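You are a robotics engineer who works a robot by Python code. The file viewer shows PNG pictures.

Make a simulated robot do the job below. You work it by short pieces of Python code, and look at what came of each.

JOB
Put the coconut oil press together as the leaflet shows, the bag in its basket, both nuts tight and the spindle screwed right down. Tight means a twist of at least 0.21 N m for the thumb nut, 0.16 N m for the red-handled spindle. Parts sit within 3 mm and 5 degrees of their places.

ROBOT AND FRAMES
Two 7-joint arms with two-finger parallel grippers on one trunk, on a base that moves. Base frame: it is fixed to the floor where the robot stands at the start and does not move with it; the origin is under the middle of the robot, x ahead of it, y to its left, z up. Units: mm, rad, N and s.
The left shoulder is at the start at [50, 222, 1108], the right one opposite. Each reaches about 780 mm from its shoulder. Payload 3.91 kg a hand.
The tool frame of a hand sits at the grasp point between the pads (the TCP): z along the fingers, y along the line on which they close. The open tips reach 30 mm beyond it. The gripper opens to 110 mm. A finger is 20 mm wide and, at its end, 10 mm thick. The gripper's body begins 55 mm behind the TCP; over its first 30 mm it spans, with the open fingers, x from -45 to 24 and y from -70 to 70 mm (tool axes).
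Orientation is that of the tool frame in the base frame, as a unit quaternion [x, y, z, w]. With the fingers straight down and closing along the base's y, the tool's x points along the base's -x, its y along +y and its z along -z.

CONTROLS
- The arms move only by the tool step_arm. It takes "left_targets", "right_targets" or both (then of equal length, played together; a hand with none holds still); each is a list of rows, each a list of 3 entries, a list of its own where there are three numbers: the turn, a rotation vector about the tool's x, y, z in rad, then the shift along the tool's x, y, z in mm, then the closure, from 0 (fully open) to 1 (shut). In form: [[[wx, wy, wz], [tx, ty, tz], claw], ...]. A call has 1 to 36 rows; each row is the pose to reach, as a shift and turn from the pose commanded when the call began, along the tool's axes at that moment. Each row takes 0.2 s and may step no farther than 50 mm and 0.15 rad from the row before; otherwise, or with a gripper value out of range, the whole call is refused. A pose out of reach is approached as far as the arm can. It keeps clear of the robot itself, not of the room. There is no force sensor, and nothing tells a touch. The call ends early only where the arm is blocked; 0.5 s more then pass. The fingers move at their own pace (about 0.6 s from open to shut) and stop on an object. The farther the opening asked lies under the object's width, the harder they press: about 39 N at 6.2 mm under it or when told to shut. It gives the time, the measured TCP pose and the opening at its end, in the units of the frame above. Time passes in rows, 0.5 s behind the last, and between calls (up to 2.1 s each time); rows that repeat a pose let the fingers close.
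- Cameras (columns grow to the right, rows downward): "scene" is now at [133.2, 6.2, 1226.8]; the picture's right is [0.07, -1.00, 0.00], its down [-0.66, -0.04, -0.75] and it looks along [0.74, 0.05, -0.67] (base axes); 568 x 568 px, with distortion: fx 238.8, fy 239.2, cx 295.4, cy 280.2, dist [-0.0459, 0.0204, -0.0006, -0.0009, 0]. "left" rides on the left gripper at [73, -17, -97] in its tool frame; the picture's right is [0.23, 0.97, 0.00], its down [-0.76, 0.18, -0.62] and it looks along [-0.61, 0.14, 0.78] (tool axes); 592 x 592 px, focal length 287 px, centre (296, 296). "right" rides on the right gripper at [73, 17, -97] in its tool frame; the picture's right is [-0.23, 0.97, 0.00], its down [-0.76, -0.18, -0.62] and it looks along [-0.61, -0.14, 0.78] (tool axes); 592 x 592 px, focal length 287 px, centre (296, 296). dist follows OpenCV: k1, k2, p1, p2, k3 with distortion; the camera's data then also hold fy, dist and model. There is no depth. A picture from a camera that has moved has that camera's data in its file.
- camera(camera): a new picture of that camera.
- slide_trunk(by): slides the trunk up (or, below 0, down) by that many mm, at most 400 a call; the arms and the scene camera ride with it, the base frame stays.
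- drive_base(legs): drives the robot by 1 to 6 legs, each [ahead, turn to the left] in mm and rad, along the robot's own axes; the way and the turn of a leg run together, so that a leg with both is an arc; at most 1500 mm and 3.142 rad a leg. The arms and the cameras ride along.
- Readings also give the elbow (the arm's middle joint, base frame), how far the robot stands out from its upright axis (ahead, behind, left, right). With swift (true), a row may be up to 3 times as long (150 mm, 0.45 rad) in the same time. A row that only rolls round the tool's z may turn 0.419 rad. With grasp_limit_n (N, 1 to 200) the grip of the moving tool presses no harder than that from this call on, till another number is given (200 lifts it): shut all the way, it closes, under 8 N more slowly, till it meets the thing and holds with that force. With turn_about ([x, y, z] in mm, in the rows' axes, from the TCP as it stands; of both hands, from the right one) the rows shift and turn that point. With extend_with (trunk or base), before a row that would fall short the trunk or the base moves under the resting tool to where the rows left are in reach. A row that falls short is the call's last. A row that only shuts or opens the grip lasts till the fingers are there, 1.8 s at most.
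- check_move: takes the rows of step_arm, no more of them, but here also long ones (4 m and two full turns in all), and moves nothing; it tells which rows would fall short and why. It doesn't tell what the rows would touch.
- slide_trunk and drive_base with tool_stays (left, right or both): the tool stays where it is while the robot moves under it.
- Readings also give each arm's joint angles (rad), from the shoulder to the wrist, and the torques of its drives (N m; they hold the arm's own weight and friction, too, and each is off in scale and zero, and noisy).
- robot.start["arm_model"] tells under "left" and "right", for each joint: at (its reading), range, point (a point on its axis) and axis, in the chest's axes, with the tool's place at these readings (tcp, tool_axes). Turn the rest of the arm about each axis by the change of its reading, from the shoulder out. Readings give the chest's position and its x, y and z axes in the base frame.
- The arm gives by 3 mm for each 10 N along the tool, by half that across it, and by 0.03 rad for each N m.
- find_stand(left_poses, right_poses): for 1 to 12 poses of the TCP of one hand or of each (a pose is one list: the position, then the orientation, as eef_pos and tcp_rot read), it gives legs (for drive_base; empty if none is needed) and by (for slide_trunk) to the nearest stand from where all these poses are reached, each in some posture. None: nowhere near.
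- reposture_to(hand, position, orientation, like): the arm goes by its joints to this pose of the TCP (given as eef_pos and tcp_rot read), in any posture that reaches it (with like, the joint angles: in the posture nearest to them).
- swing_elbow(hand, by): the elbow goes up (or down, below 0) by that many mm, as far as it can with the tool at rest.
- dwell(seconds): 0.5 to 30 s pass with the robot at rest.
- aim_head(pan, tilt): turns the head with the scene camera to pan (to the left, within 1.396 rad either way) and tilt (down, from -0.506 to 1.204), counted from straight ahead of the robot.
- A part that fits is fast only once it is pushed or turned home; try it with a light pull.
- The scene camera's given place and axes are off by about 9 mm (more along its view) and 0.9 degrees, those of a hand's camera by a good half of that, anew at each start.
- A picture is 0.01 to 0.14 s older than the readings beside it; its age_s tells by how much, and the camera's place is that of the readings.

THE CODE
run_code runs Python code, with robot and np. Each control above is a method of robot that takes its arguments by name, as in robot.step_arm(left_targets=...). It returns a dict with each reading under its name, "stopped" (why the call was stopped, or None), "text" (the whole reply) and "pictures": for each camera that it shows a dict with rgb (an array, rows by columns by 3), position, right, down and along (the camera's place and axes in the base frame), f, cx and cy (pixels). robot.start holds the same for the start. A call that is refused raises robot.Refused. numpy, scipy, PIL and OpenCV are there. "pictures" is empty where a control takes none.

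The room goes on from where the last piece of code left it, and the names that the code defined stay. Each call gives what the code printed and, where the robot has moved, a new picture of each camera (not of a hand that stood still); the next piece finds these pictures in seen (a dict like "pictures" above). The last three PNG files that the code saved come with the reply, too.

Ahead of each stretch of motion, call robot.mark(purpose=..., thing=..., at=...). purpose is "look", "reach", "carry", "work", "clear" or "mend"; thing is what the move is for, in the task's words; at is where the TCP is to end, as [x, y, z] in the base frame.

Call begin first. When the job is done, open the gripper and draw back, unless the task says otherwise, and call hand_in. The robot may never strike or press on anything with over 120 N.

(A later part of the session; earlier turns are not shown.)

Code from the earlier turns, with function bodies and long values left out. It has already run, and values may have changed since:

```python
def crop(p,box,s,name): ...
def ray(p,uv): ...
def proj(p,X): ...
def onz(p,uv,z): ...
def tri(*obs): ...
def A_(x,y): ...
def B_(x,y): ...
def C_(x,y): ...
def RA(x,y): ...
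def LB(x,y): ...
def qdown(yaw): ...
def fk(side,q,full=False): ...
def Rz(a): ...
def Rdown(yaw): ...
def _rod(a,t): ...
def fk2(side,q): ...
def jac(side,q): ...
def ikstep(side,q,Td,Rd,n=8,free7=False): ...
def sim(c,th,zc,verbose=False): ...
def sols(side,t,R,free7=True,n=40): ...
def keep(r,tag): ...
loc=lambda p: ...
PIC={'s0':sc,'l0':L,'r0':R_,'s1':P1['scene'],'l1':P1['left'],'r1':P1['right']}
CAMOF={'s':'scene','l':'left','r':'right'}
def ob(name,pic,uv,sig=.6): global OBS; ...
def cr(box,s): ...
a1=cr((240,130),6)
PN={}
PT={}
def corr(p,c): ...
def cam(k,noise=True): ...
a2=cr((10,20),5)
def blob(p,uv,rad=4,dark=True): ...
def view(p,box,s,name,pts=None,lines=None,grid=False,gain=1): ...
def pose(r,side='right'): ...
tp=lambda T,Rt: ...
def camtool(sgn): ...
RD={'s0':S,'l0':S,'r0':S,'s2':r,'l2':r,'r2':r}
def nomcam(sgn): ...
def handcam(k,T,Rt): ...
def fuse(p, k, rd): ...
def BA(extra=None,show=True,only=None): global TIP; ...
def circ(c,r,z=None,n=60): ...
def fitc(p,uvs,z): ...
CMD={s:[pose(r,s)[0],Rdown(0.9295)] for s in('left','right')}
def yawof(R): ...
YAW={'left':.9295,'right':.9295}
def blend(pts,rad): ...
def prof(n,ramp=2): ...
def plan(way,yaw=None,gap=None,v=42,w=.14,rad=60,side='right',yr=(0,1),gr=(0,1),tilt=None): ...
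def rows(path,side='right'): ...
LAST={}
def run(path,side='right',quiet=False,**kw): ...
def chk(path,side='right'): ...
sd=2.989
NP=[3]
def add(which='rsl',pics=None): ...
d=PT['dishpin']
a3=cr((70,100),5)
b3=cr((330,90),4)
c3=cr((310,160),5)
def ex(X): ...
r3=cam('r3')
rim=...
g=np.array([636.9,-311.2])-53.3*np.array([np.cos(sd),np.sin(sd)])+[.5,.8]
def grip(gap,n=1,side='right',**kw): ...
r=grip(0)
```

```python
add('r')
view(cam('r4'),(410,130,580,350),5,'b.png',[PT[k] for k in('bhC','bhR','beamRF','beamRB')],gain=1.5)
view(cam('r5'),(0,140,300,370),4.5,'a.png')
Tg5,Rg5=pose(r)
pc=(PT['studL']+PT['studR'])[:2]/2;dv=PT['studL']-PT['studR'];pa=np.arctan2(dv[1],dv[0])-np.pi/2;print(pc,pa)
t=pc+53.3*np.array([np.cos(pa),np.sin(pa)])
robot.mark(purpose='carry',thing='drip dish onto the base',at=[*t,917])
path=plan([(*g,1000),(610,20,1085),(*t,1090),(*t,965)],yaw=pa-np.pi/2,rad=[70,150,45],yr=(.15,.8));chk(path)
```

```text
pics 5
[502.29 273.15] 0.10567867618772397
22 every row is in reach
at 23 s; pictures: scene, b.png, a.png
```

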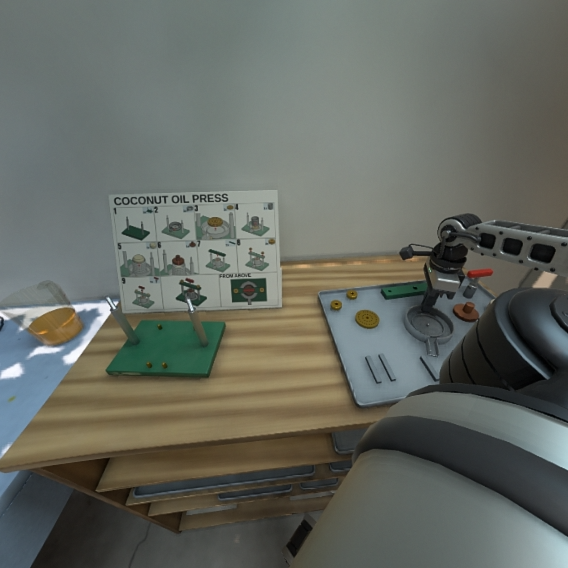

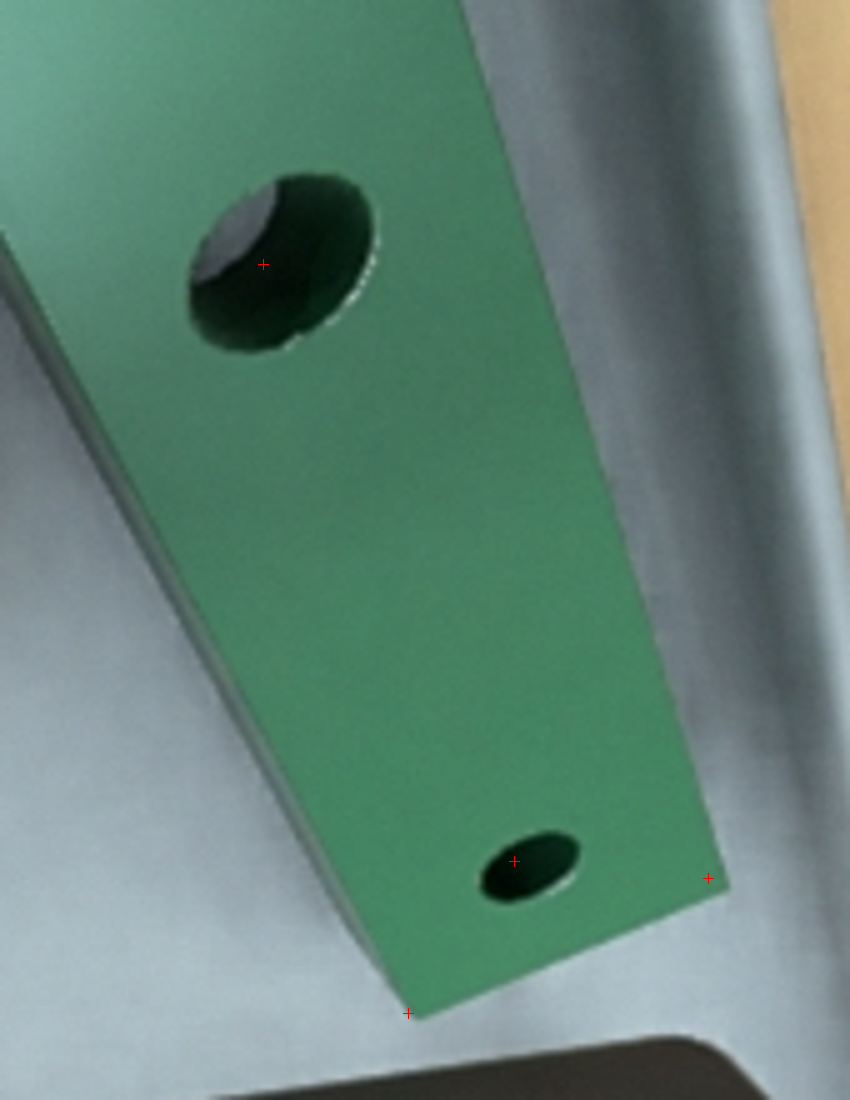

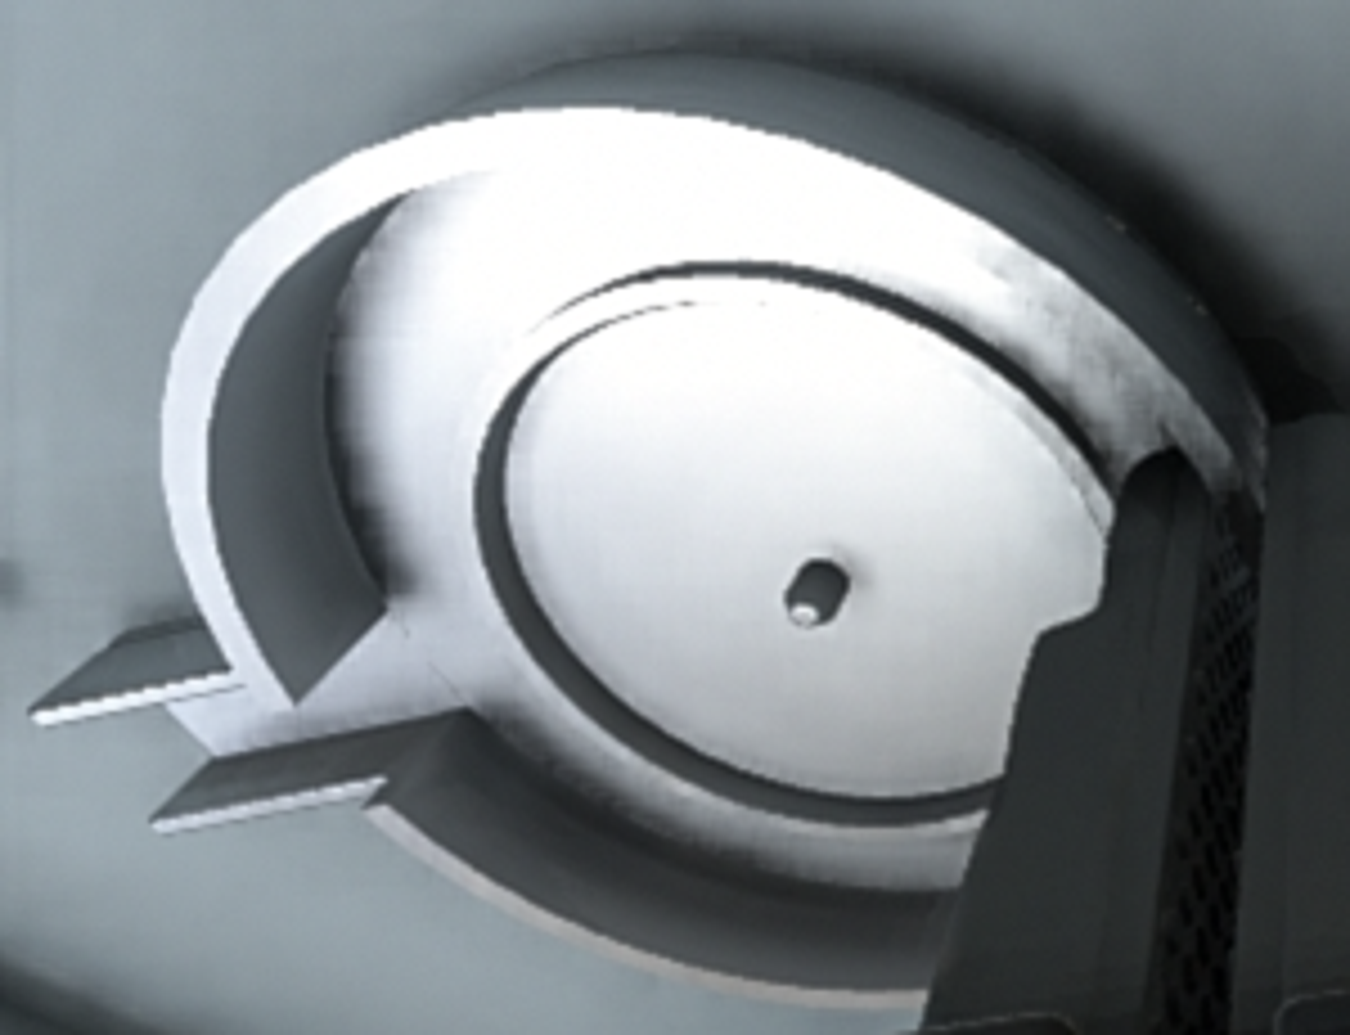

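```python
b4=cr((410,130),5)
for n,uv in dict(bhC=(282,262),bhR=(530,867),beamRF=(418,1021),beamRB=(730,888)).items():ob(n,'r4',b4(*uv),.4)
r=run(path)
add('rsl',{**robot.camera(camera='right')['pictures'],**robot.camera(camera='left')['pictures'],**robot.camera(camera='scene')['pictures']})
view(cam('l6'),(10,20,250,260),5,'a.png',[PT[k] for k in('pinFR','pinFL','pinBL','pinBR','studR')])
view(cam('r6'),(0,0,592,400),2.4,'b.png',[PT[k] for k in('pinFR','pinFL','pinBL','pinBR','studR','studL','shL','shR','cFL','cBL','cBR','cFR')])
```

```text
t 28.0 tcp [554.6 278.2 966.1] err [-0.69 -0.57  1.1 ] roterr(mrad) [ 1.64 -4.16 -5.27] gap 3.6 
  q [ 1.51  0.37 -1.51  1.05 -1.64  1.58 -0.07] tau [15.39 -1.04  5.37  0.42  0.24 -0.15  0.07] chest [95.5, -92.5, 1168.0]
pics 6
at 28 s; pictures: scene, right, a.png, b.png
```

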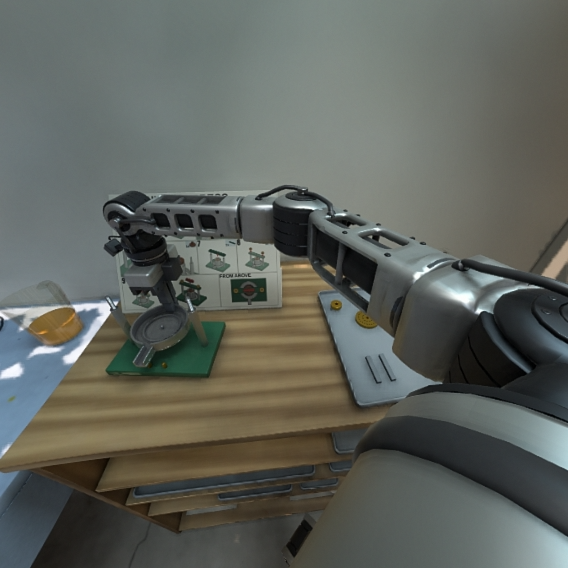

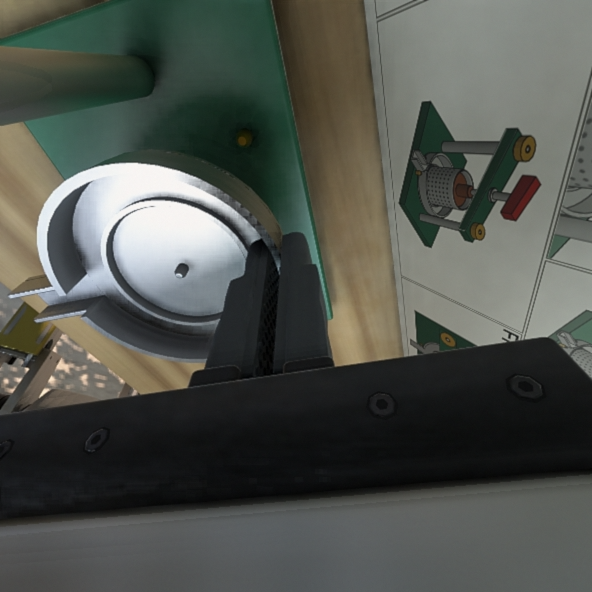

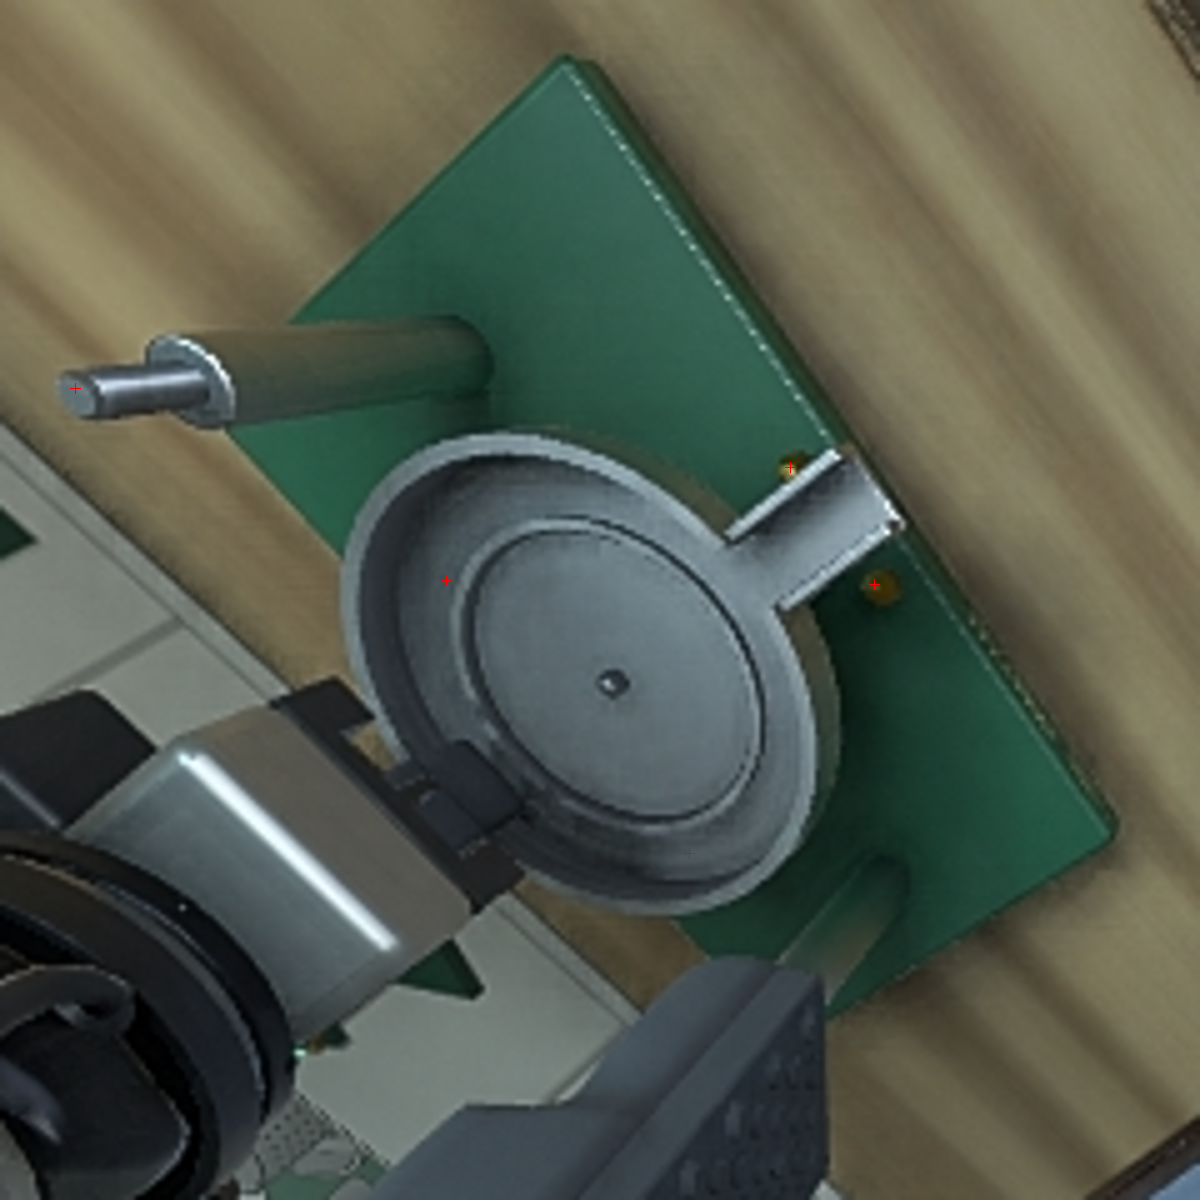

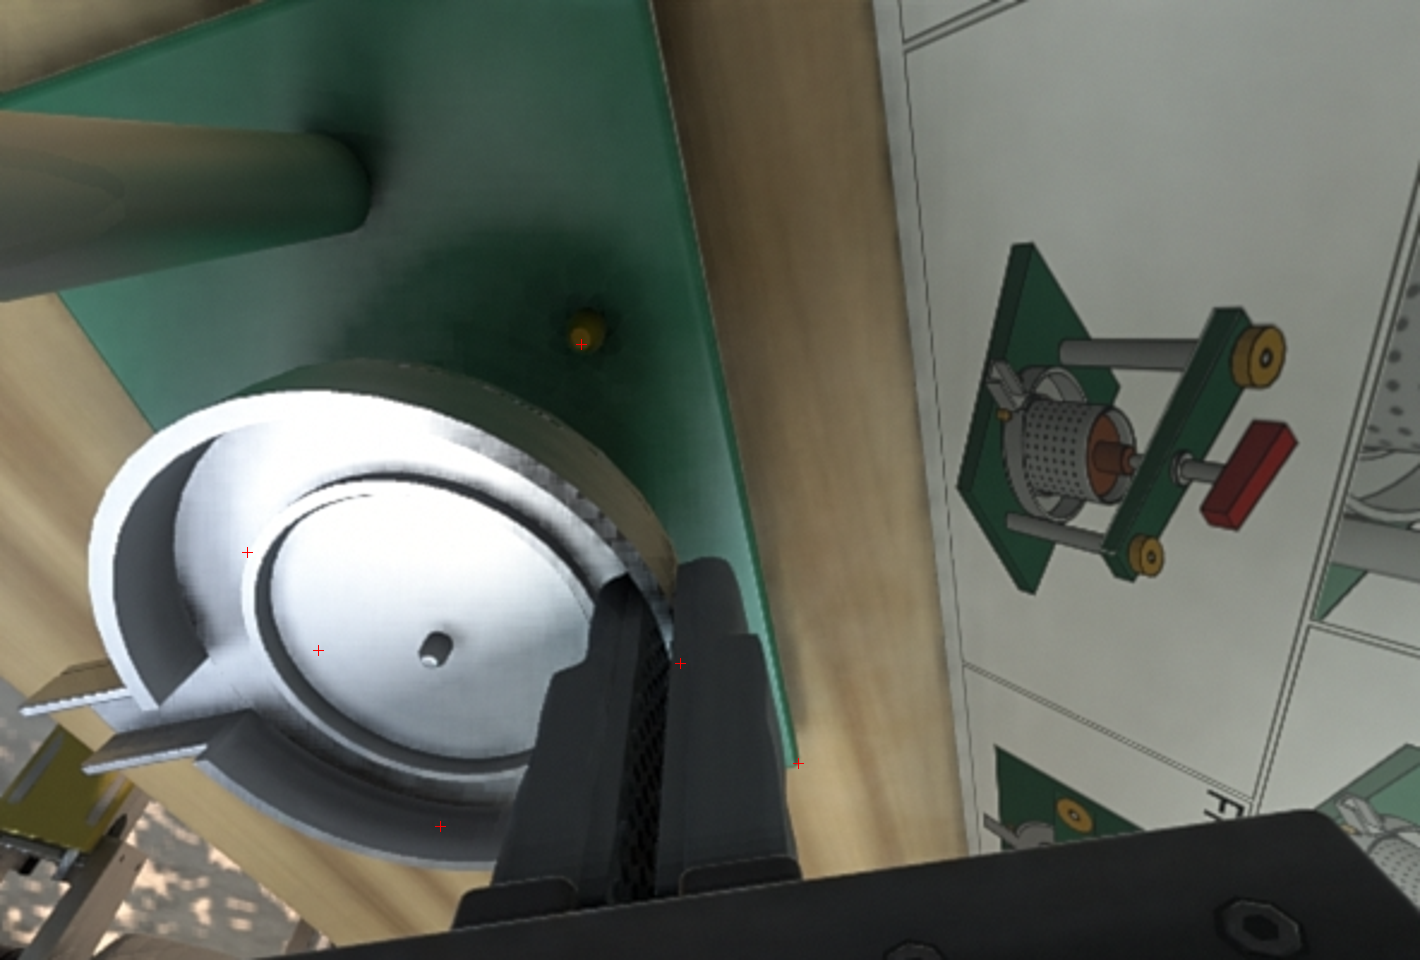

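```python
def still(k,src):
    return dict(cam(src),rgb=PIC[k]['rgb'])
view(cam('r6'),(120,40,360,340),4.5,'a.png',gain=1.8)
view(cam('r6'),(0,140,300,370),4.5,'b.png')
view(cam('l2'),(80,90,200,210),10,'c.png',gain=1.6)
```

```text
at 28 s; pictures: a.png, b.png, c.png
```

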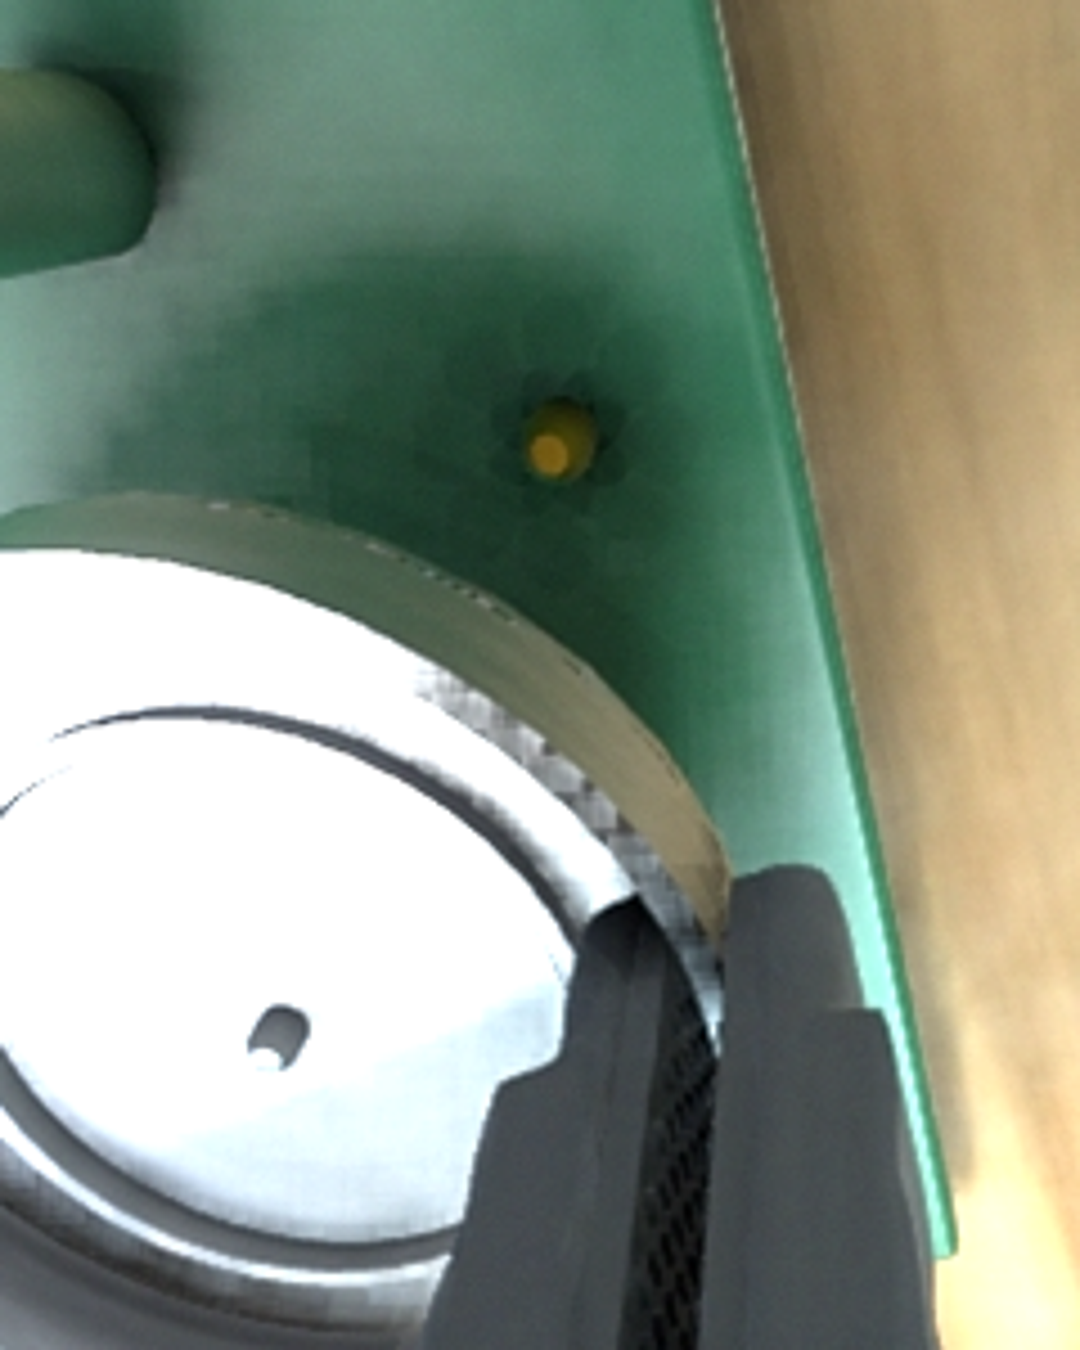

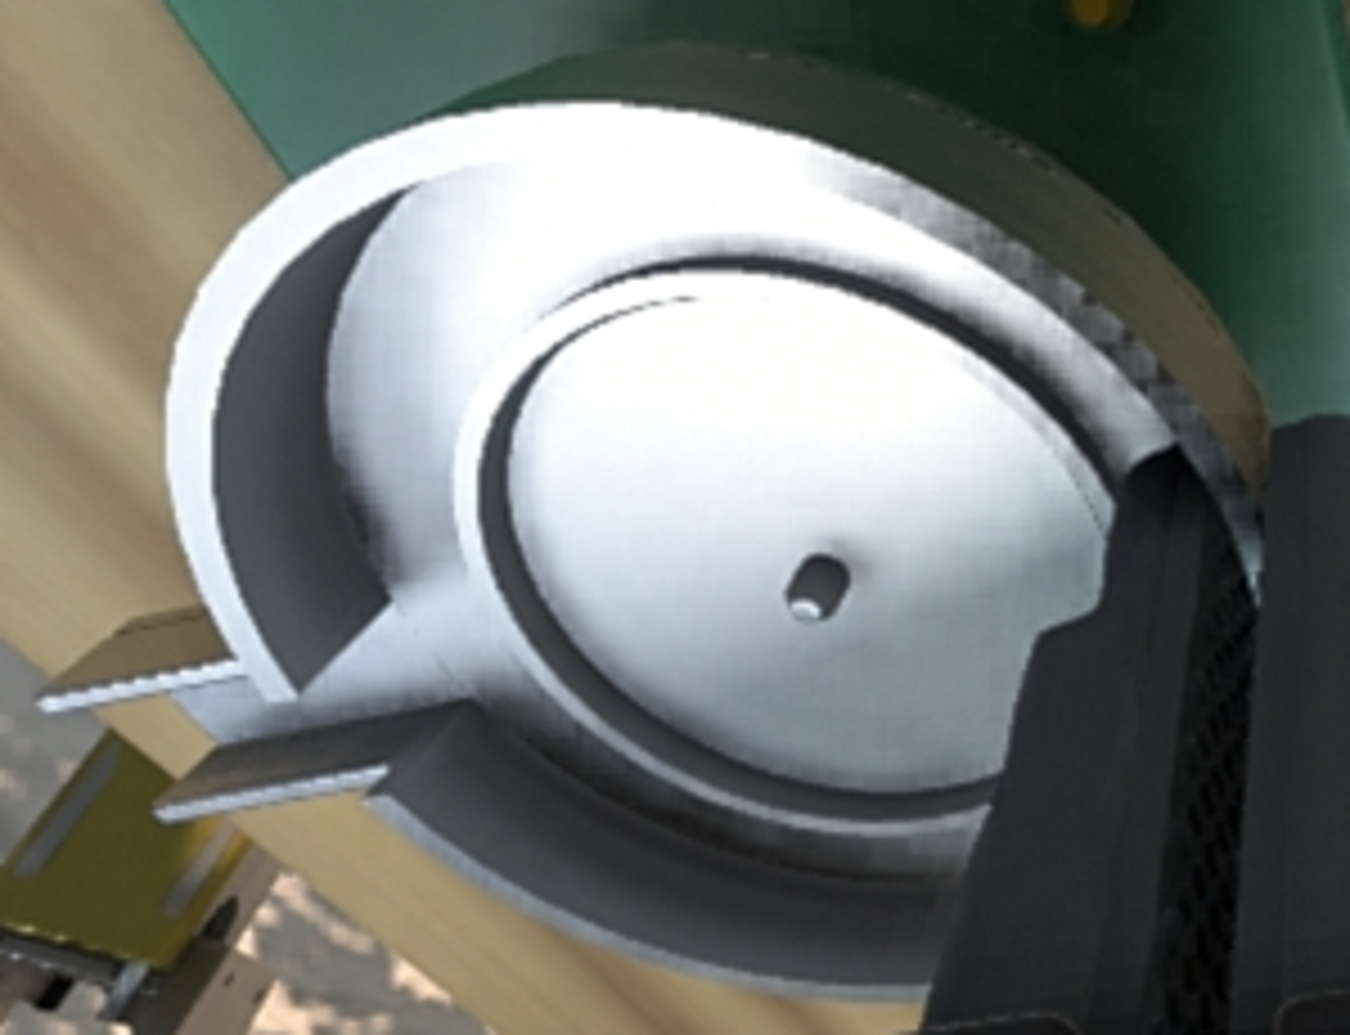

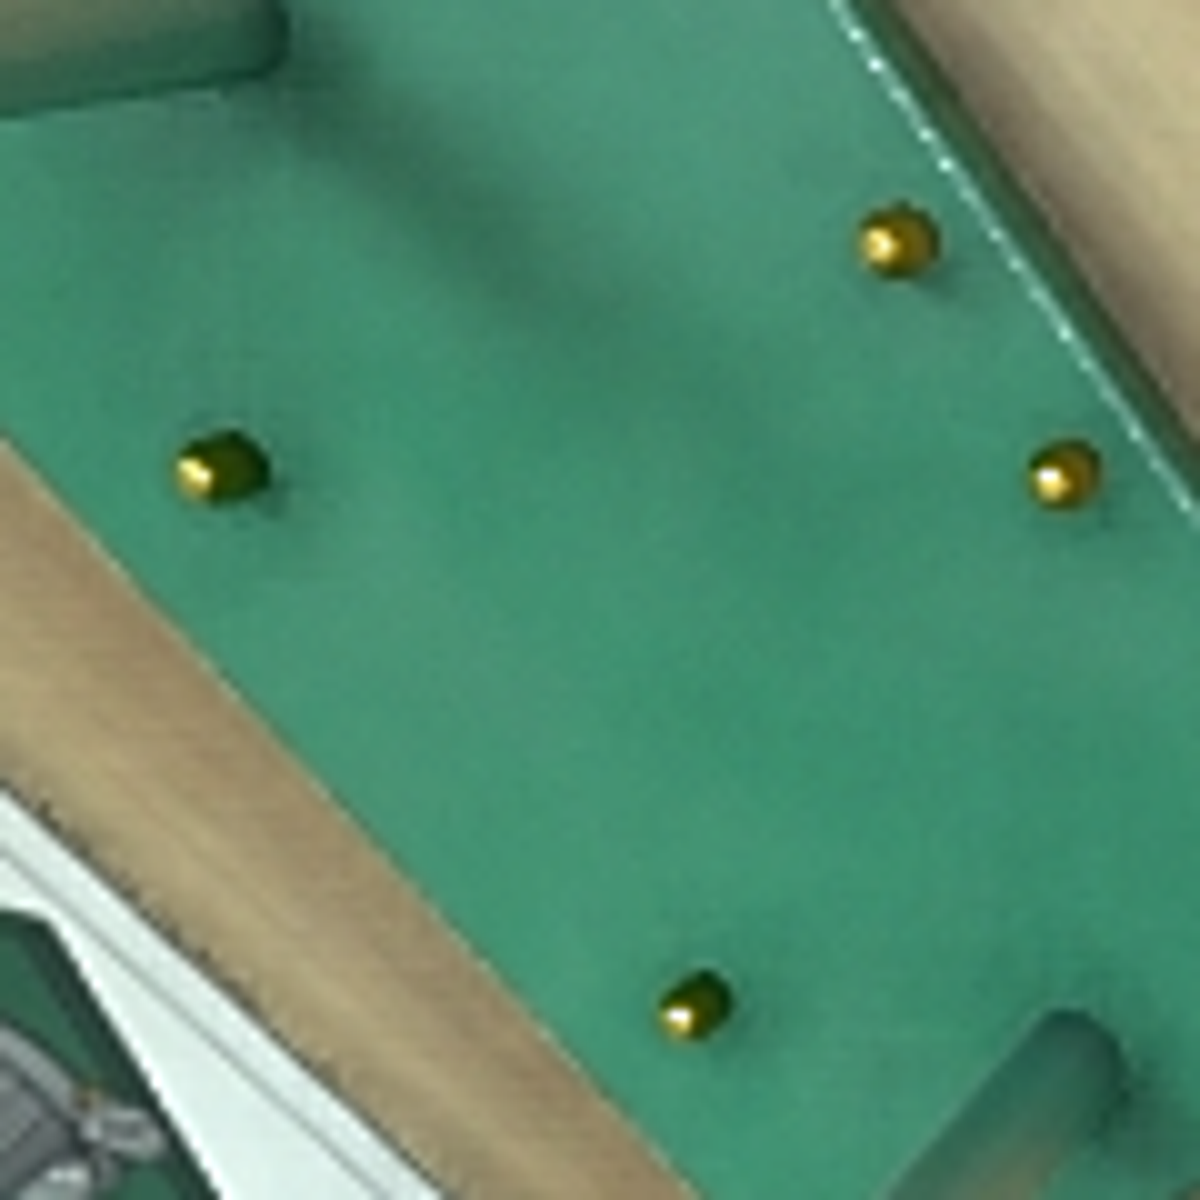

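```python
a6=cr((120,40),4.5);b6=cr((0,140),4.5);c6=cr((80,90),10)
for n,uv in dict(pinFR=(881,243),pinFL=(1051,479),pinBL=(679,1019),pinBR=(196,476)).items():ob(n,'l2',c6(*uv),.3)
ob('pinBL','r6',a6(548,455),.4);ob('cBR','r6',a6(952,1255),.8)
ob('hpin','r6',b6(804,611),.4);ob('hpin','l2',a2(609,684),.4)
ob('hspL','r6',b6(40,708),.6);ob('hspL','l2',a2(899,527),.6)
ob('hspR','r6',b6(157,817),.6);ob('hspR','l2',a2(838,453),.6)
ob('hrootL','r6',b6(295,700),.6);ob('hrootL','l2',a2(765,615),3)
ex0=ex
def ex(X):
    z=lambda n:X[n][2]
    c=(X['studL']+X['studR'])[:2]/2;rr=[np.linalg.norm(X[n][:2]-c) for n in('pinFR','pinFL','pinBL','pinBR')]
    return ex0(X)+[(z('pinBL')-z('pinBR'))/.2,(z('pinFL')-z('pinFR'))/.2,(rr[0]-rr[1])/.2,(rr[2]-rr[3])/.2,(np.linalg.norm((X['pinFL']-X['studL'])[:2])-np.linalg.norm((X['pinFR']-X['studR'])[:2]))/.2,(np.linalg.norm((X['pinBL']-X['studL'])[:2])-np.linalg.norm((X['pinBR']-X['studR'])[:2]))/.2]
BA(ex,only=['hpin','hspL','hspR','pinFR','pinFL','pinBL','pinBR','bhC','disc','studR','studL','cFR','cBR'])
pc=(PT['studL']+PT['studR'])[:2]/2;dv=PT['studL']-PT['studR'];pa=np.arctan2(dv[1],dv[0])-np.pi/2;print(pc,pa,PN['r6'],PN['r4'])
m=(PT['hspL']+PT['hspR'])/2-PT['hpin'];print('dish',PT['hpin'][:2]-pc,np.arctan2(-m[1],-m[0]),m)
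print([np.linalg.norm(PT[n][:2]-pc) for n in('pinFR','pinFL','pinBL','pinBR')])
```

```text
s [-2.25 -4.68 -9.9 ] [ 0.14 -0.1   0.39]
l [-1.92 -0.98  7.13] [0.11 0.43 0.52]
r [5.79 0.21 7.29] [-0.27  0.59 -0.14]
tip [ 9.42 56.54 27.53] cost 53.41425315700323 [[0.2, -0.0], [-0.7, 0.1], [-0.0, -0.3], [0.2, 0.4], [-0.1, 0.6], [0.1, 0.3], [-0.4, -0.7], [0.1, -0.4]]
bhC [ 769.27 -311.84  884.14] {'s0': 0.3, 'l0': 0.1, 'l1': 0.4, 'r3': 0.2, 's3': 0.0, 'r4': 0.1}
cBR [580.89 177.58 880.69] {'s0': 0.4, 'l0': 0.1, 'r2': 0.4, 's2': 0.3, 'r6': 0.3}
cFR [444.79 162.53 880.64] {'s0': 0.8, 'l0': 0.1, 'l2': 1.1, 'r2': 1.1, 's2': 1.4}
disc [ 643.48 -166.48  875.73] {'s0': 0.2, 'l0': 0.2, 'r0': 0.2, 'l1': 0.1, 'r2': 0.2, 's3': 0.1}
hpin [502.15 271.82 938.07] {'r6': 0.0, 'l2': 0.0}
hspL [412.8  272.18 941.18] {'r6': 0.4, 'l2': 1.0}
hspR [415.54 255.22 942.22] {'r6': 0.1, 'l2': 0.1}
pinBL [540.07 319.89 893.94] {'s0': 0.4, 'l0': 0.9, 'r2': 0.2, 's2': 0.2, 'l2': 0.3, 'r6': 0.2}
pinBR [549.16 235.33 893.95] {'s0': 0.1, 'l2': 0.1}
pinFL [443.11 282.6  893.81] {'s0': 0.2, 'l0': 0.4, 'r2': 0.3, 's2': 0.6, 'l2': 0.0}
pinFR [446.47 251.16 893.8 ] {'s0': 0.2, 'l0': 0.2, 'r2': 0.5, 's2': 0.2, 'l2': 0.1}
studL [ 493.72  350.44 1017.92] {'s0': 0.4, 'l0': 0.1, 'r2': 0.2, 's2': 0.1}
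studR [ 510.35  195.67 1017.92] {'s0': 0.4, 'l0': 0.7, 'l2': 0.4, 'r2': 0.1, 's2': 0.7}
[502.03 273.05] 0.10702796303864326 [ 0.38 -0.07  0.17 -0.    0.    0.  ] [-0.4  -0.27  0.74  0.   -0.   -0.  ]
dish [ 0.12 -1.23] 0.09200091539150601 [-87.98  -8.12   3.63]
[np.float64(59.71827417248563), np.float64(59.68953215321251), np.float64(60.33862730716193), np.float64(60.368087583074995)]
at 28 s; pictures: none, as the robot has not moved
```

```python
t=CMD['right'][0][:2]+[-.2,2.0]
r=run(plan([(*t,945),(*t,917)],yaw=YAW['right']+.015,v=10,yr=(0,.4),rad=8))
def shots(which='rl'):
    p={}
    for k in which:p.update(robot.camera(camera=CAMOF[k])['pictures'])
    return add(which,p)
shots()
view(still('l7','l2'),(60,70,220,230),7,'a.png',None,[circ((*pc,900),55.3),circ((*pc,880.7),55.3)],gain=1.3)
view(cam('r7'),(0,100,330,380),4,'b.png',None,[circ((*pc,900),55.3),circ((*pc,880.7),55.3)])
```

```text
t 29.7 tcp [554.7 281.2 919.3] err [-0.39  0.43  2.3 ] roterr(mrad) [ 2.82  0.17 -1.84] gap 3.6 
  q [ 1.44  0.35 -1.53  1.   -1.67  1.5  -0.1 ] tau [12.27 -0.95  3.48  0.75  0.17 -0.27  0.15] chest [95.2, -93.3, 1168.1]
pics 7
at 30 s; pictures: scene, right, a.png, b.png
```

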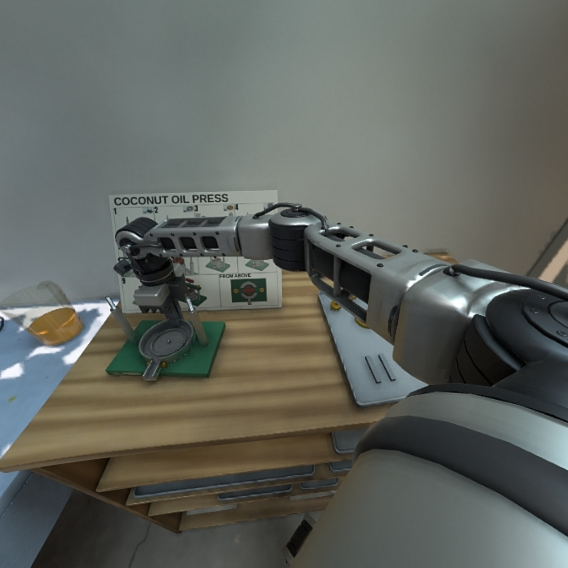

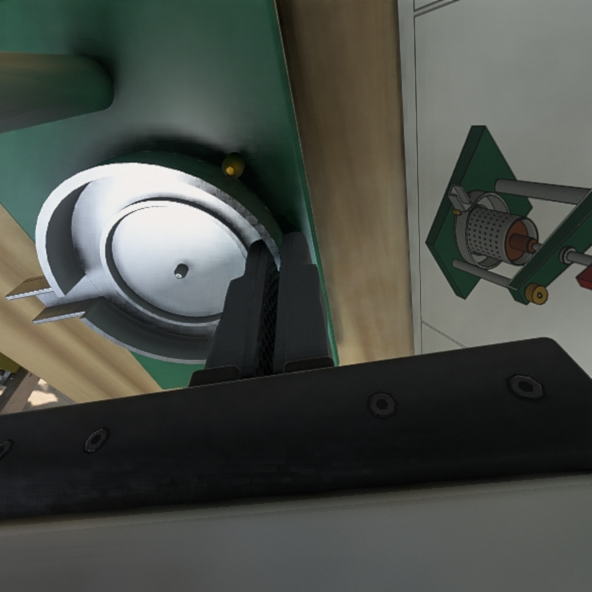

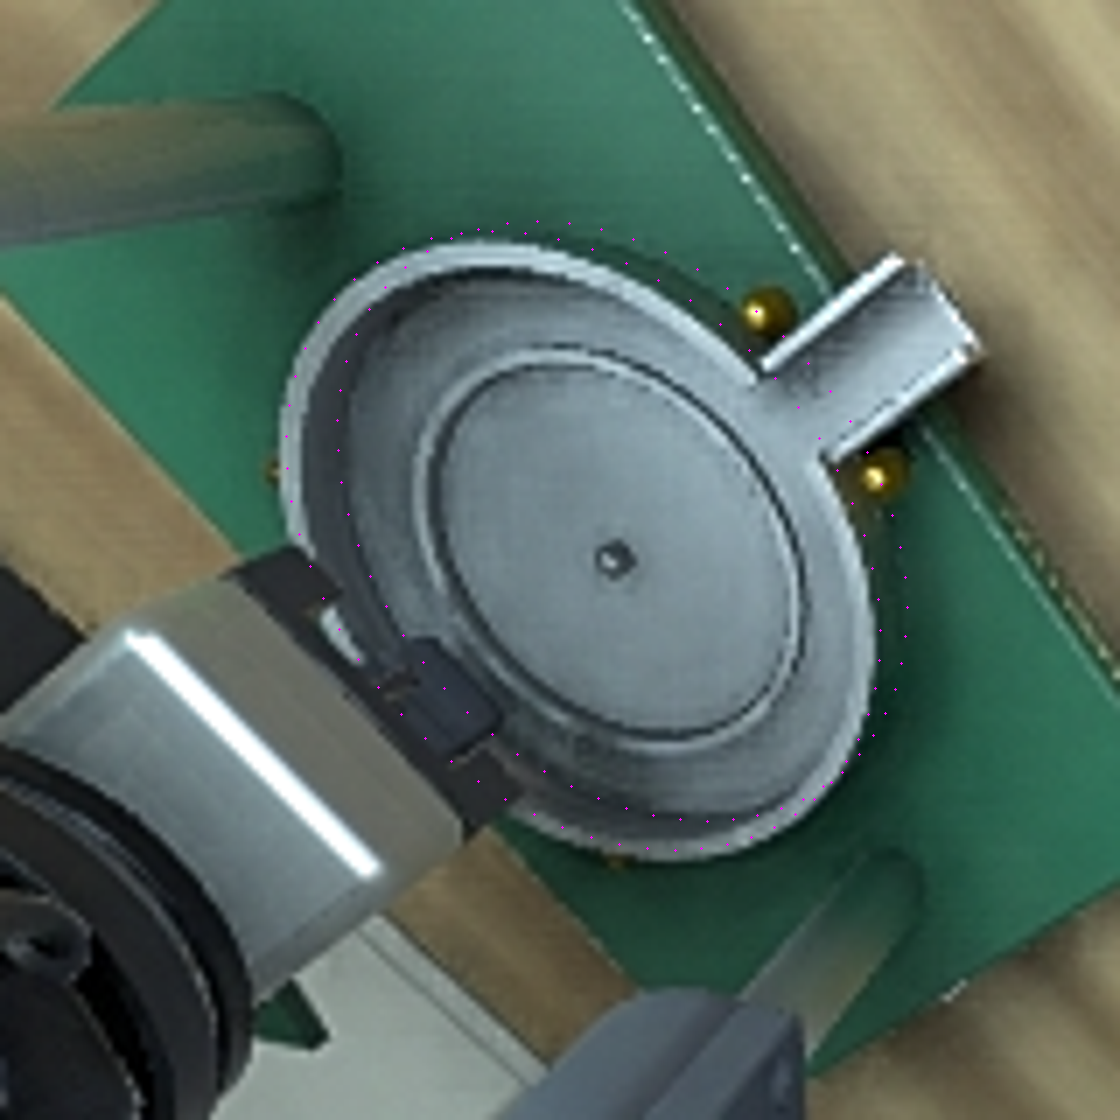

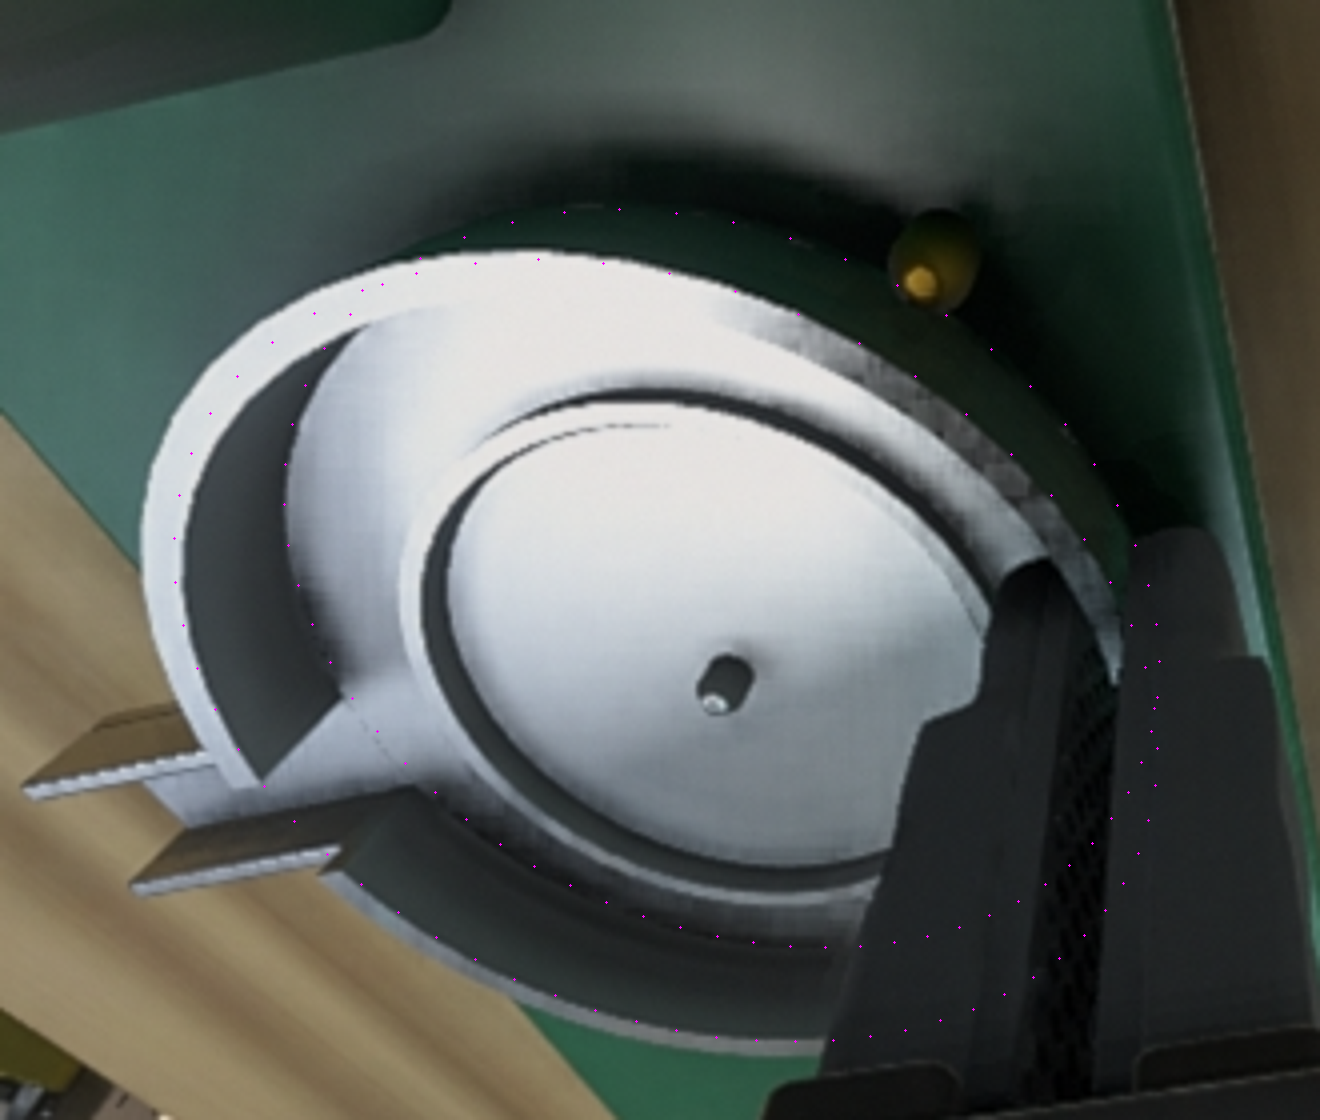

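```python
b7=cr((0,100),4)
print('pinBL r7 pred',proj(cam('r7'),PT['pinBL']),b7(920,283), PIC['r7']['position'],handcam('r',*pose(r))['position'])
robot.mark(purpose='clear',thing='drip dish',at=[*t,1000])
r=grip(14)
robot.mark(purpose='reach',thing='strainer disc',at=[643.5,-166.5,897])
YP=pa+np.pi/2-np.radians(22)-np.pi
dp=PT['disc'][:2]
path=plan([(*t,1065),(600,60,1050),(*dp,1000),(*dp,945)],yaw=YP,gap=80,rad=[40,100,50],yr=(.25,.8),gr=(.3,.8))
r=run(path);shots('rl')
view(still('l8','l2'),(60,70,220,230),7,'a.png',[(*pc,892)],[circ((*pc,901),55.3)],gain=1.3)
view(cam('r8'),(150,100,400,330),5,'b.png',[PT['disc']],[circ(PT['disc'],29)])
```

```text
pinBL r7 pred [[230.01 173.36]] (229.5, 170.25) [ 563.03  355.14 1016.79] [ 562.94  355.43 1016.51]
t 30.2 tcp [553.8 281.1 919.7] err [-1.29  0.33  2.7 ] roterr(mrad) [ 2.65  2.99 -1.84] gap 13.8 
  q [ 1.44  0.35 -1.53  1.   -1.67  1.5  -0.11] tau [12.01 -0.09  3.76  1.49  0.11 -0.28  0.11] chest [95.3, -93.2, 1168.0]
t 34.2 tcp [ 643.7 -167.7  945.7] err [ 0.22 -1.22  0.7 ] roterr(mrad) [0.   0.   0.35] gap 79.9 
  q [ 1.45  1.87 -1.58  2.04 -1.59  1.45 -0.2 ] tau [ 2.03  1.59  5.04  0.65  0.1  -0.09  0.24] chest [95.3, -91.6, 1164.4]
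pics 8
at 34 s; pictures: scene, right, a.png, b.png
```

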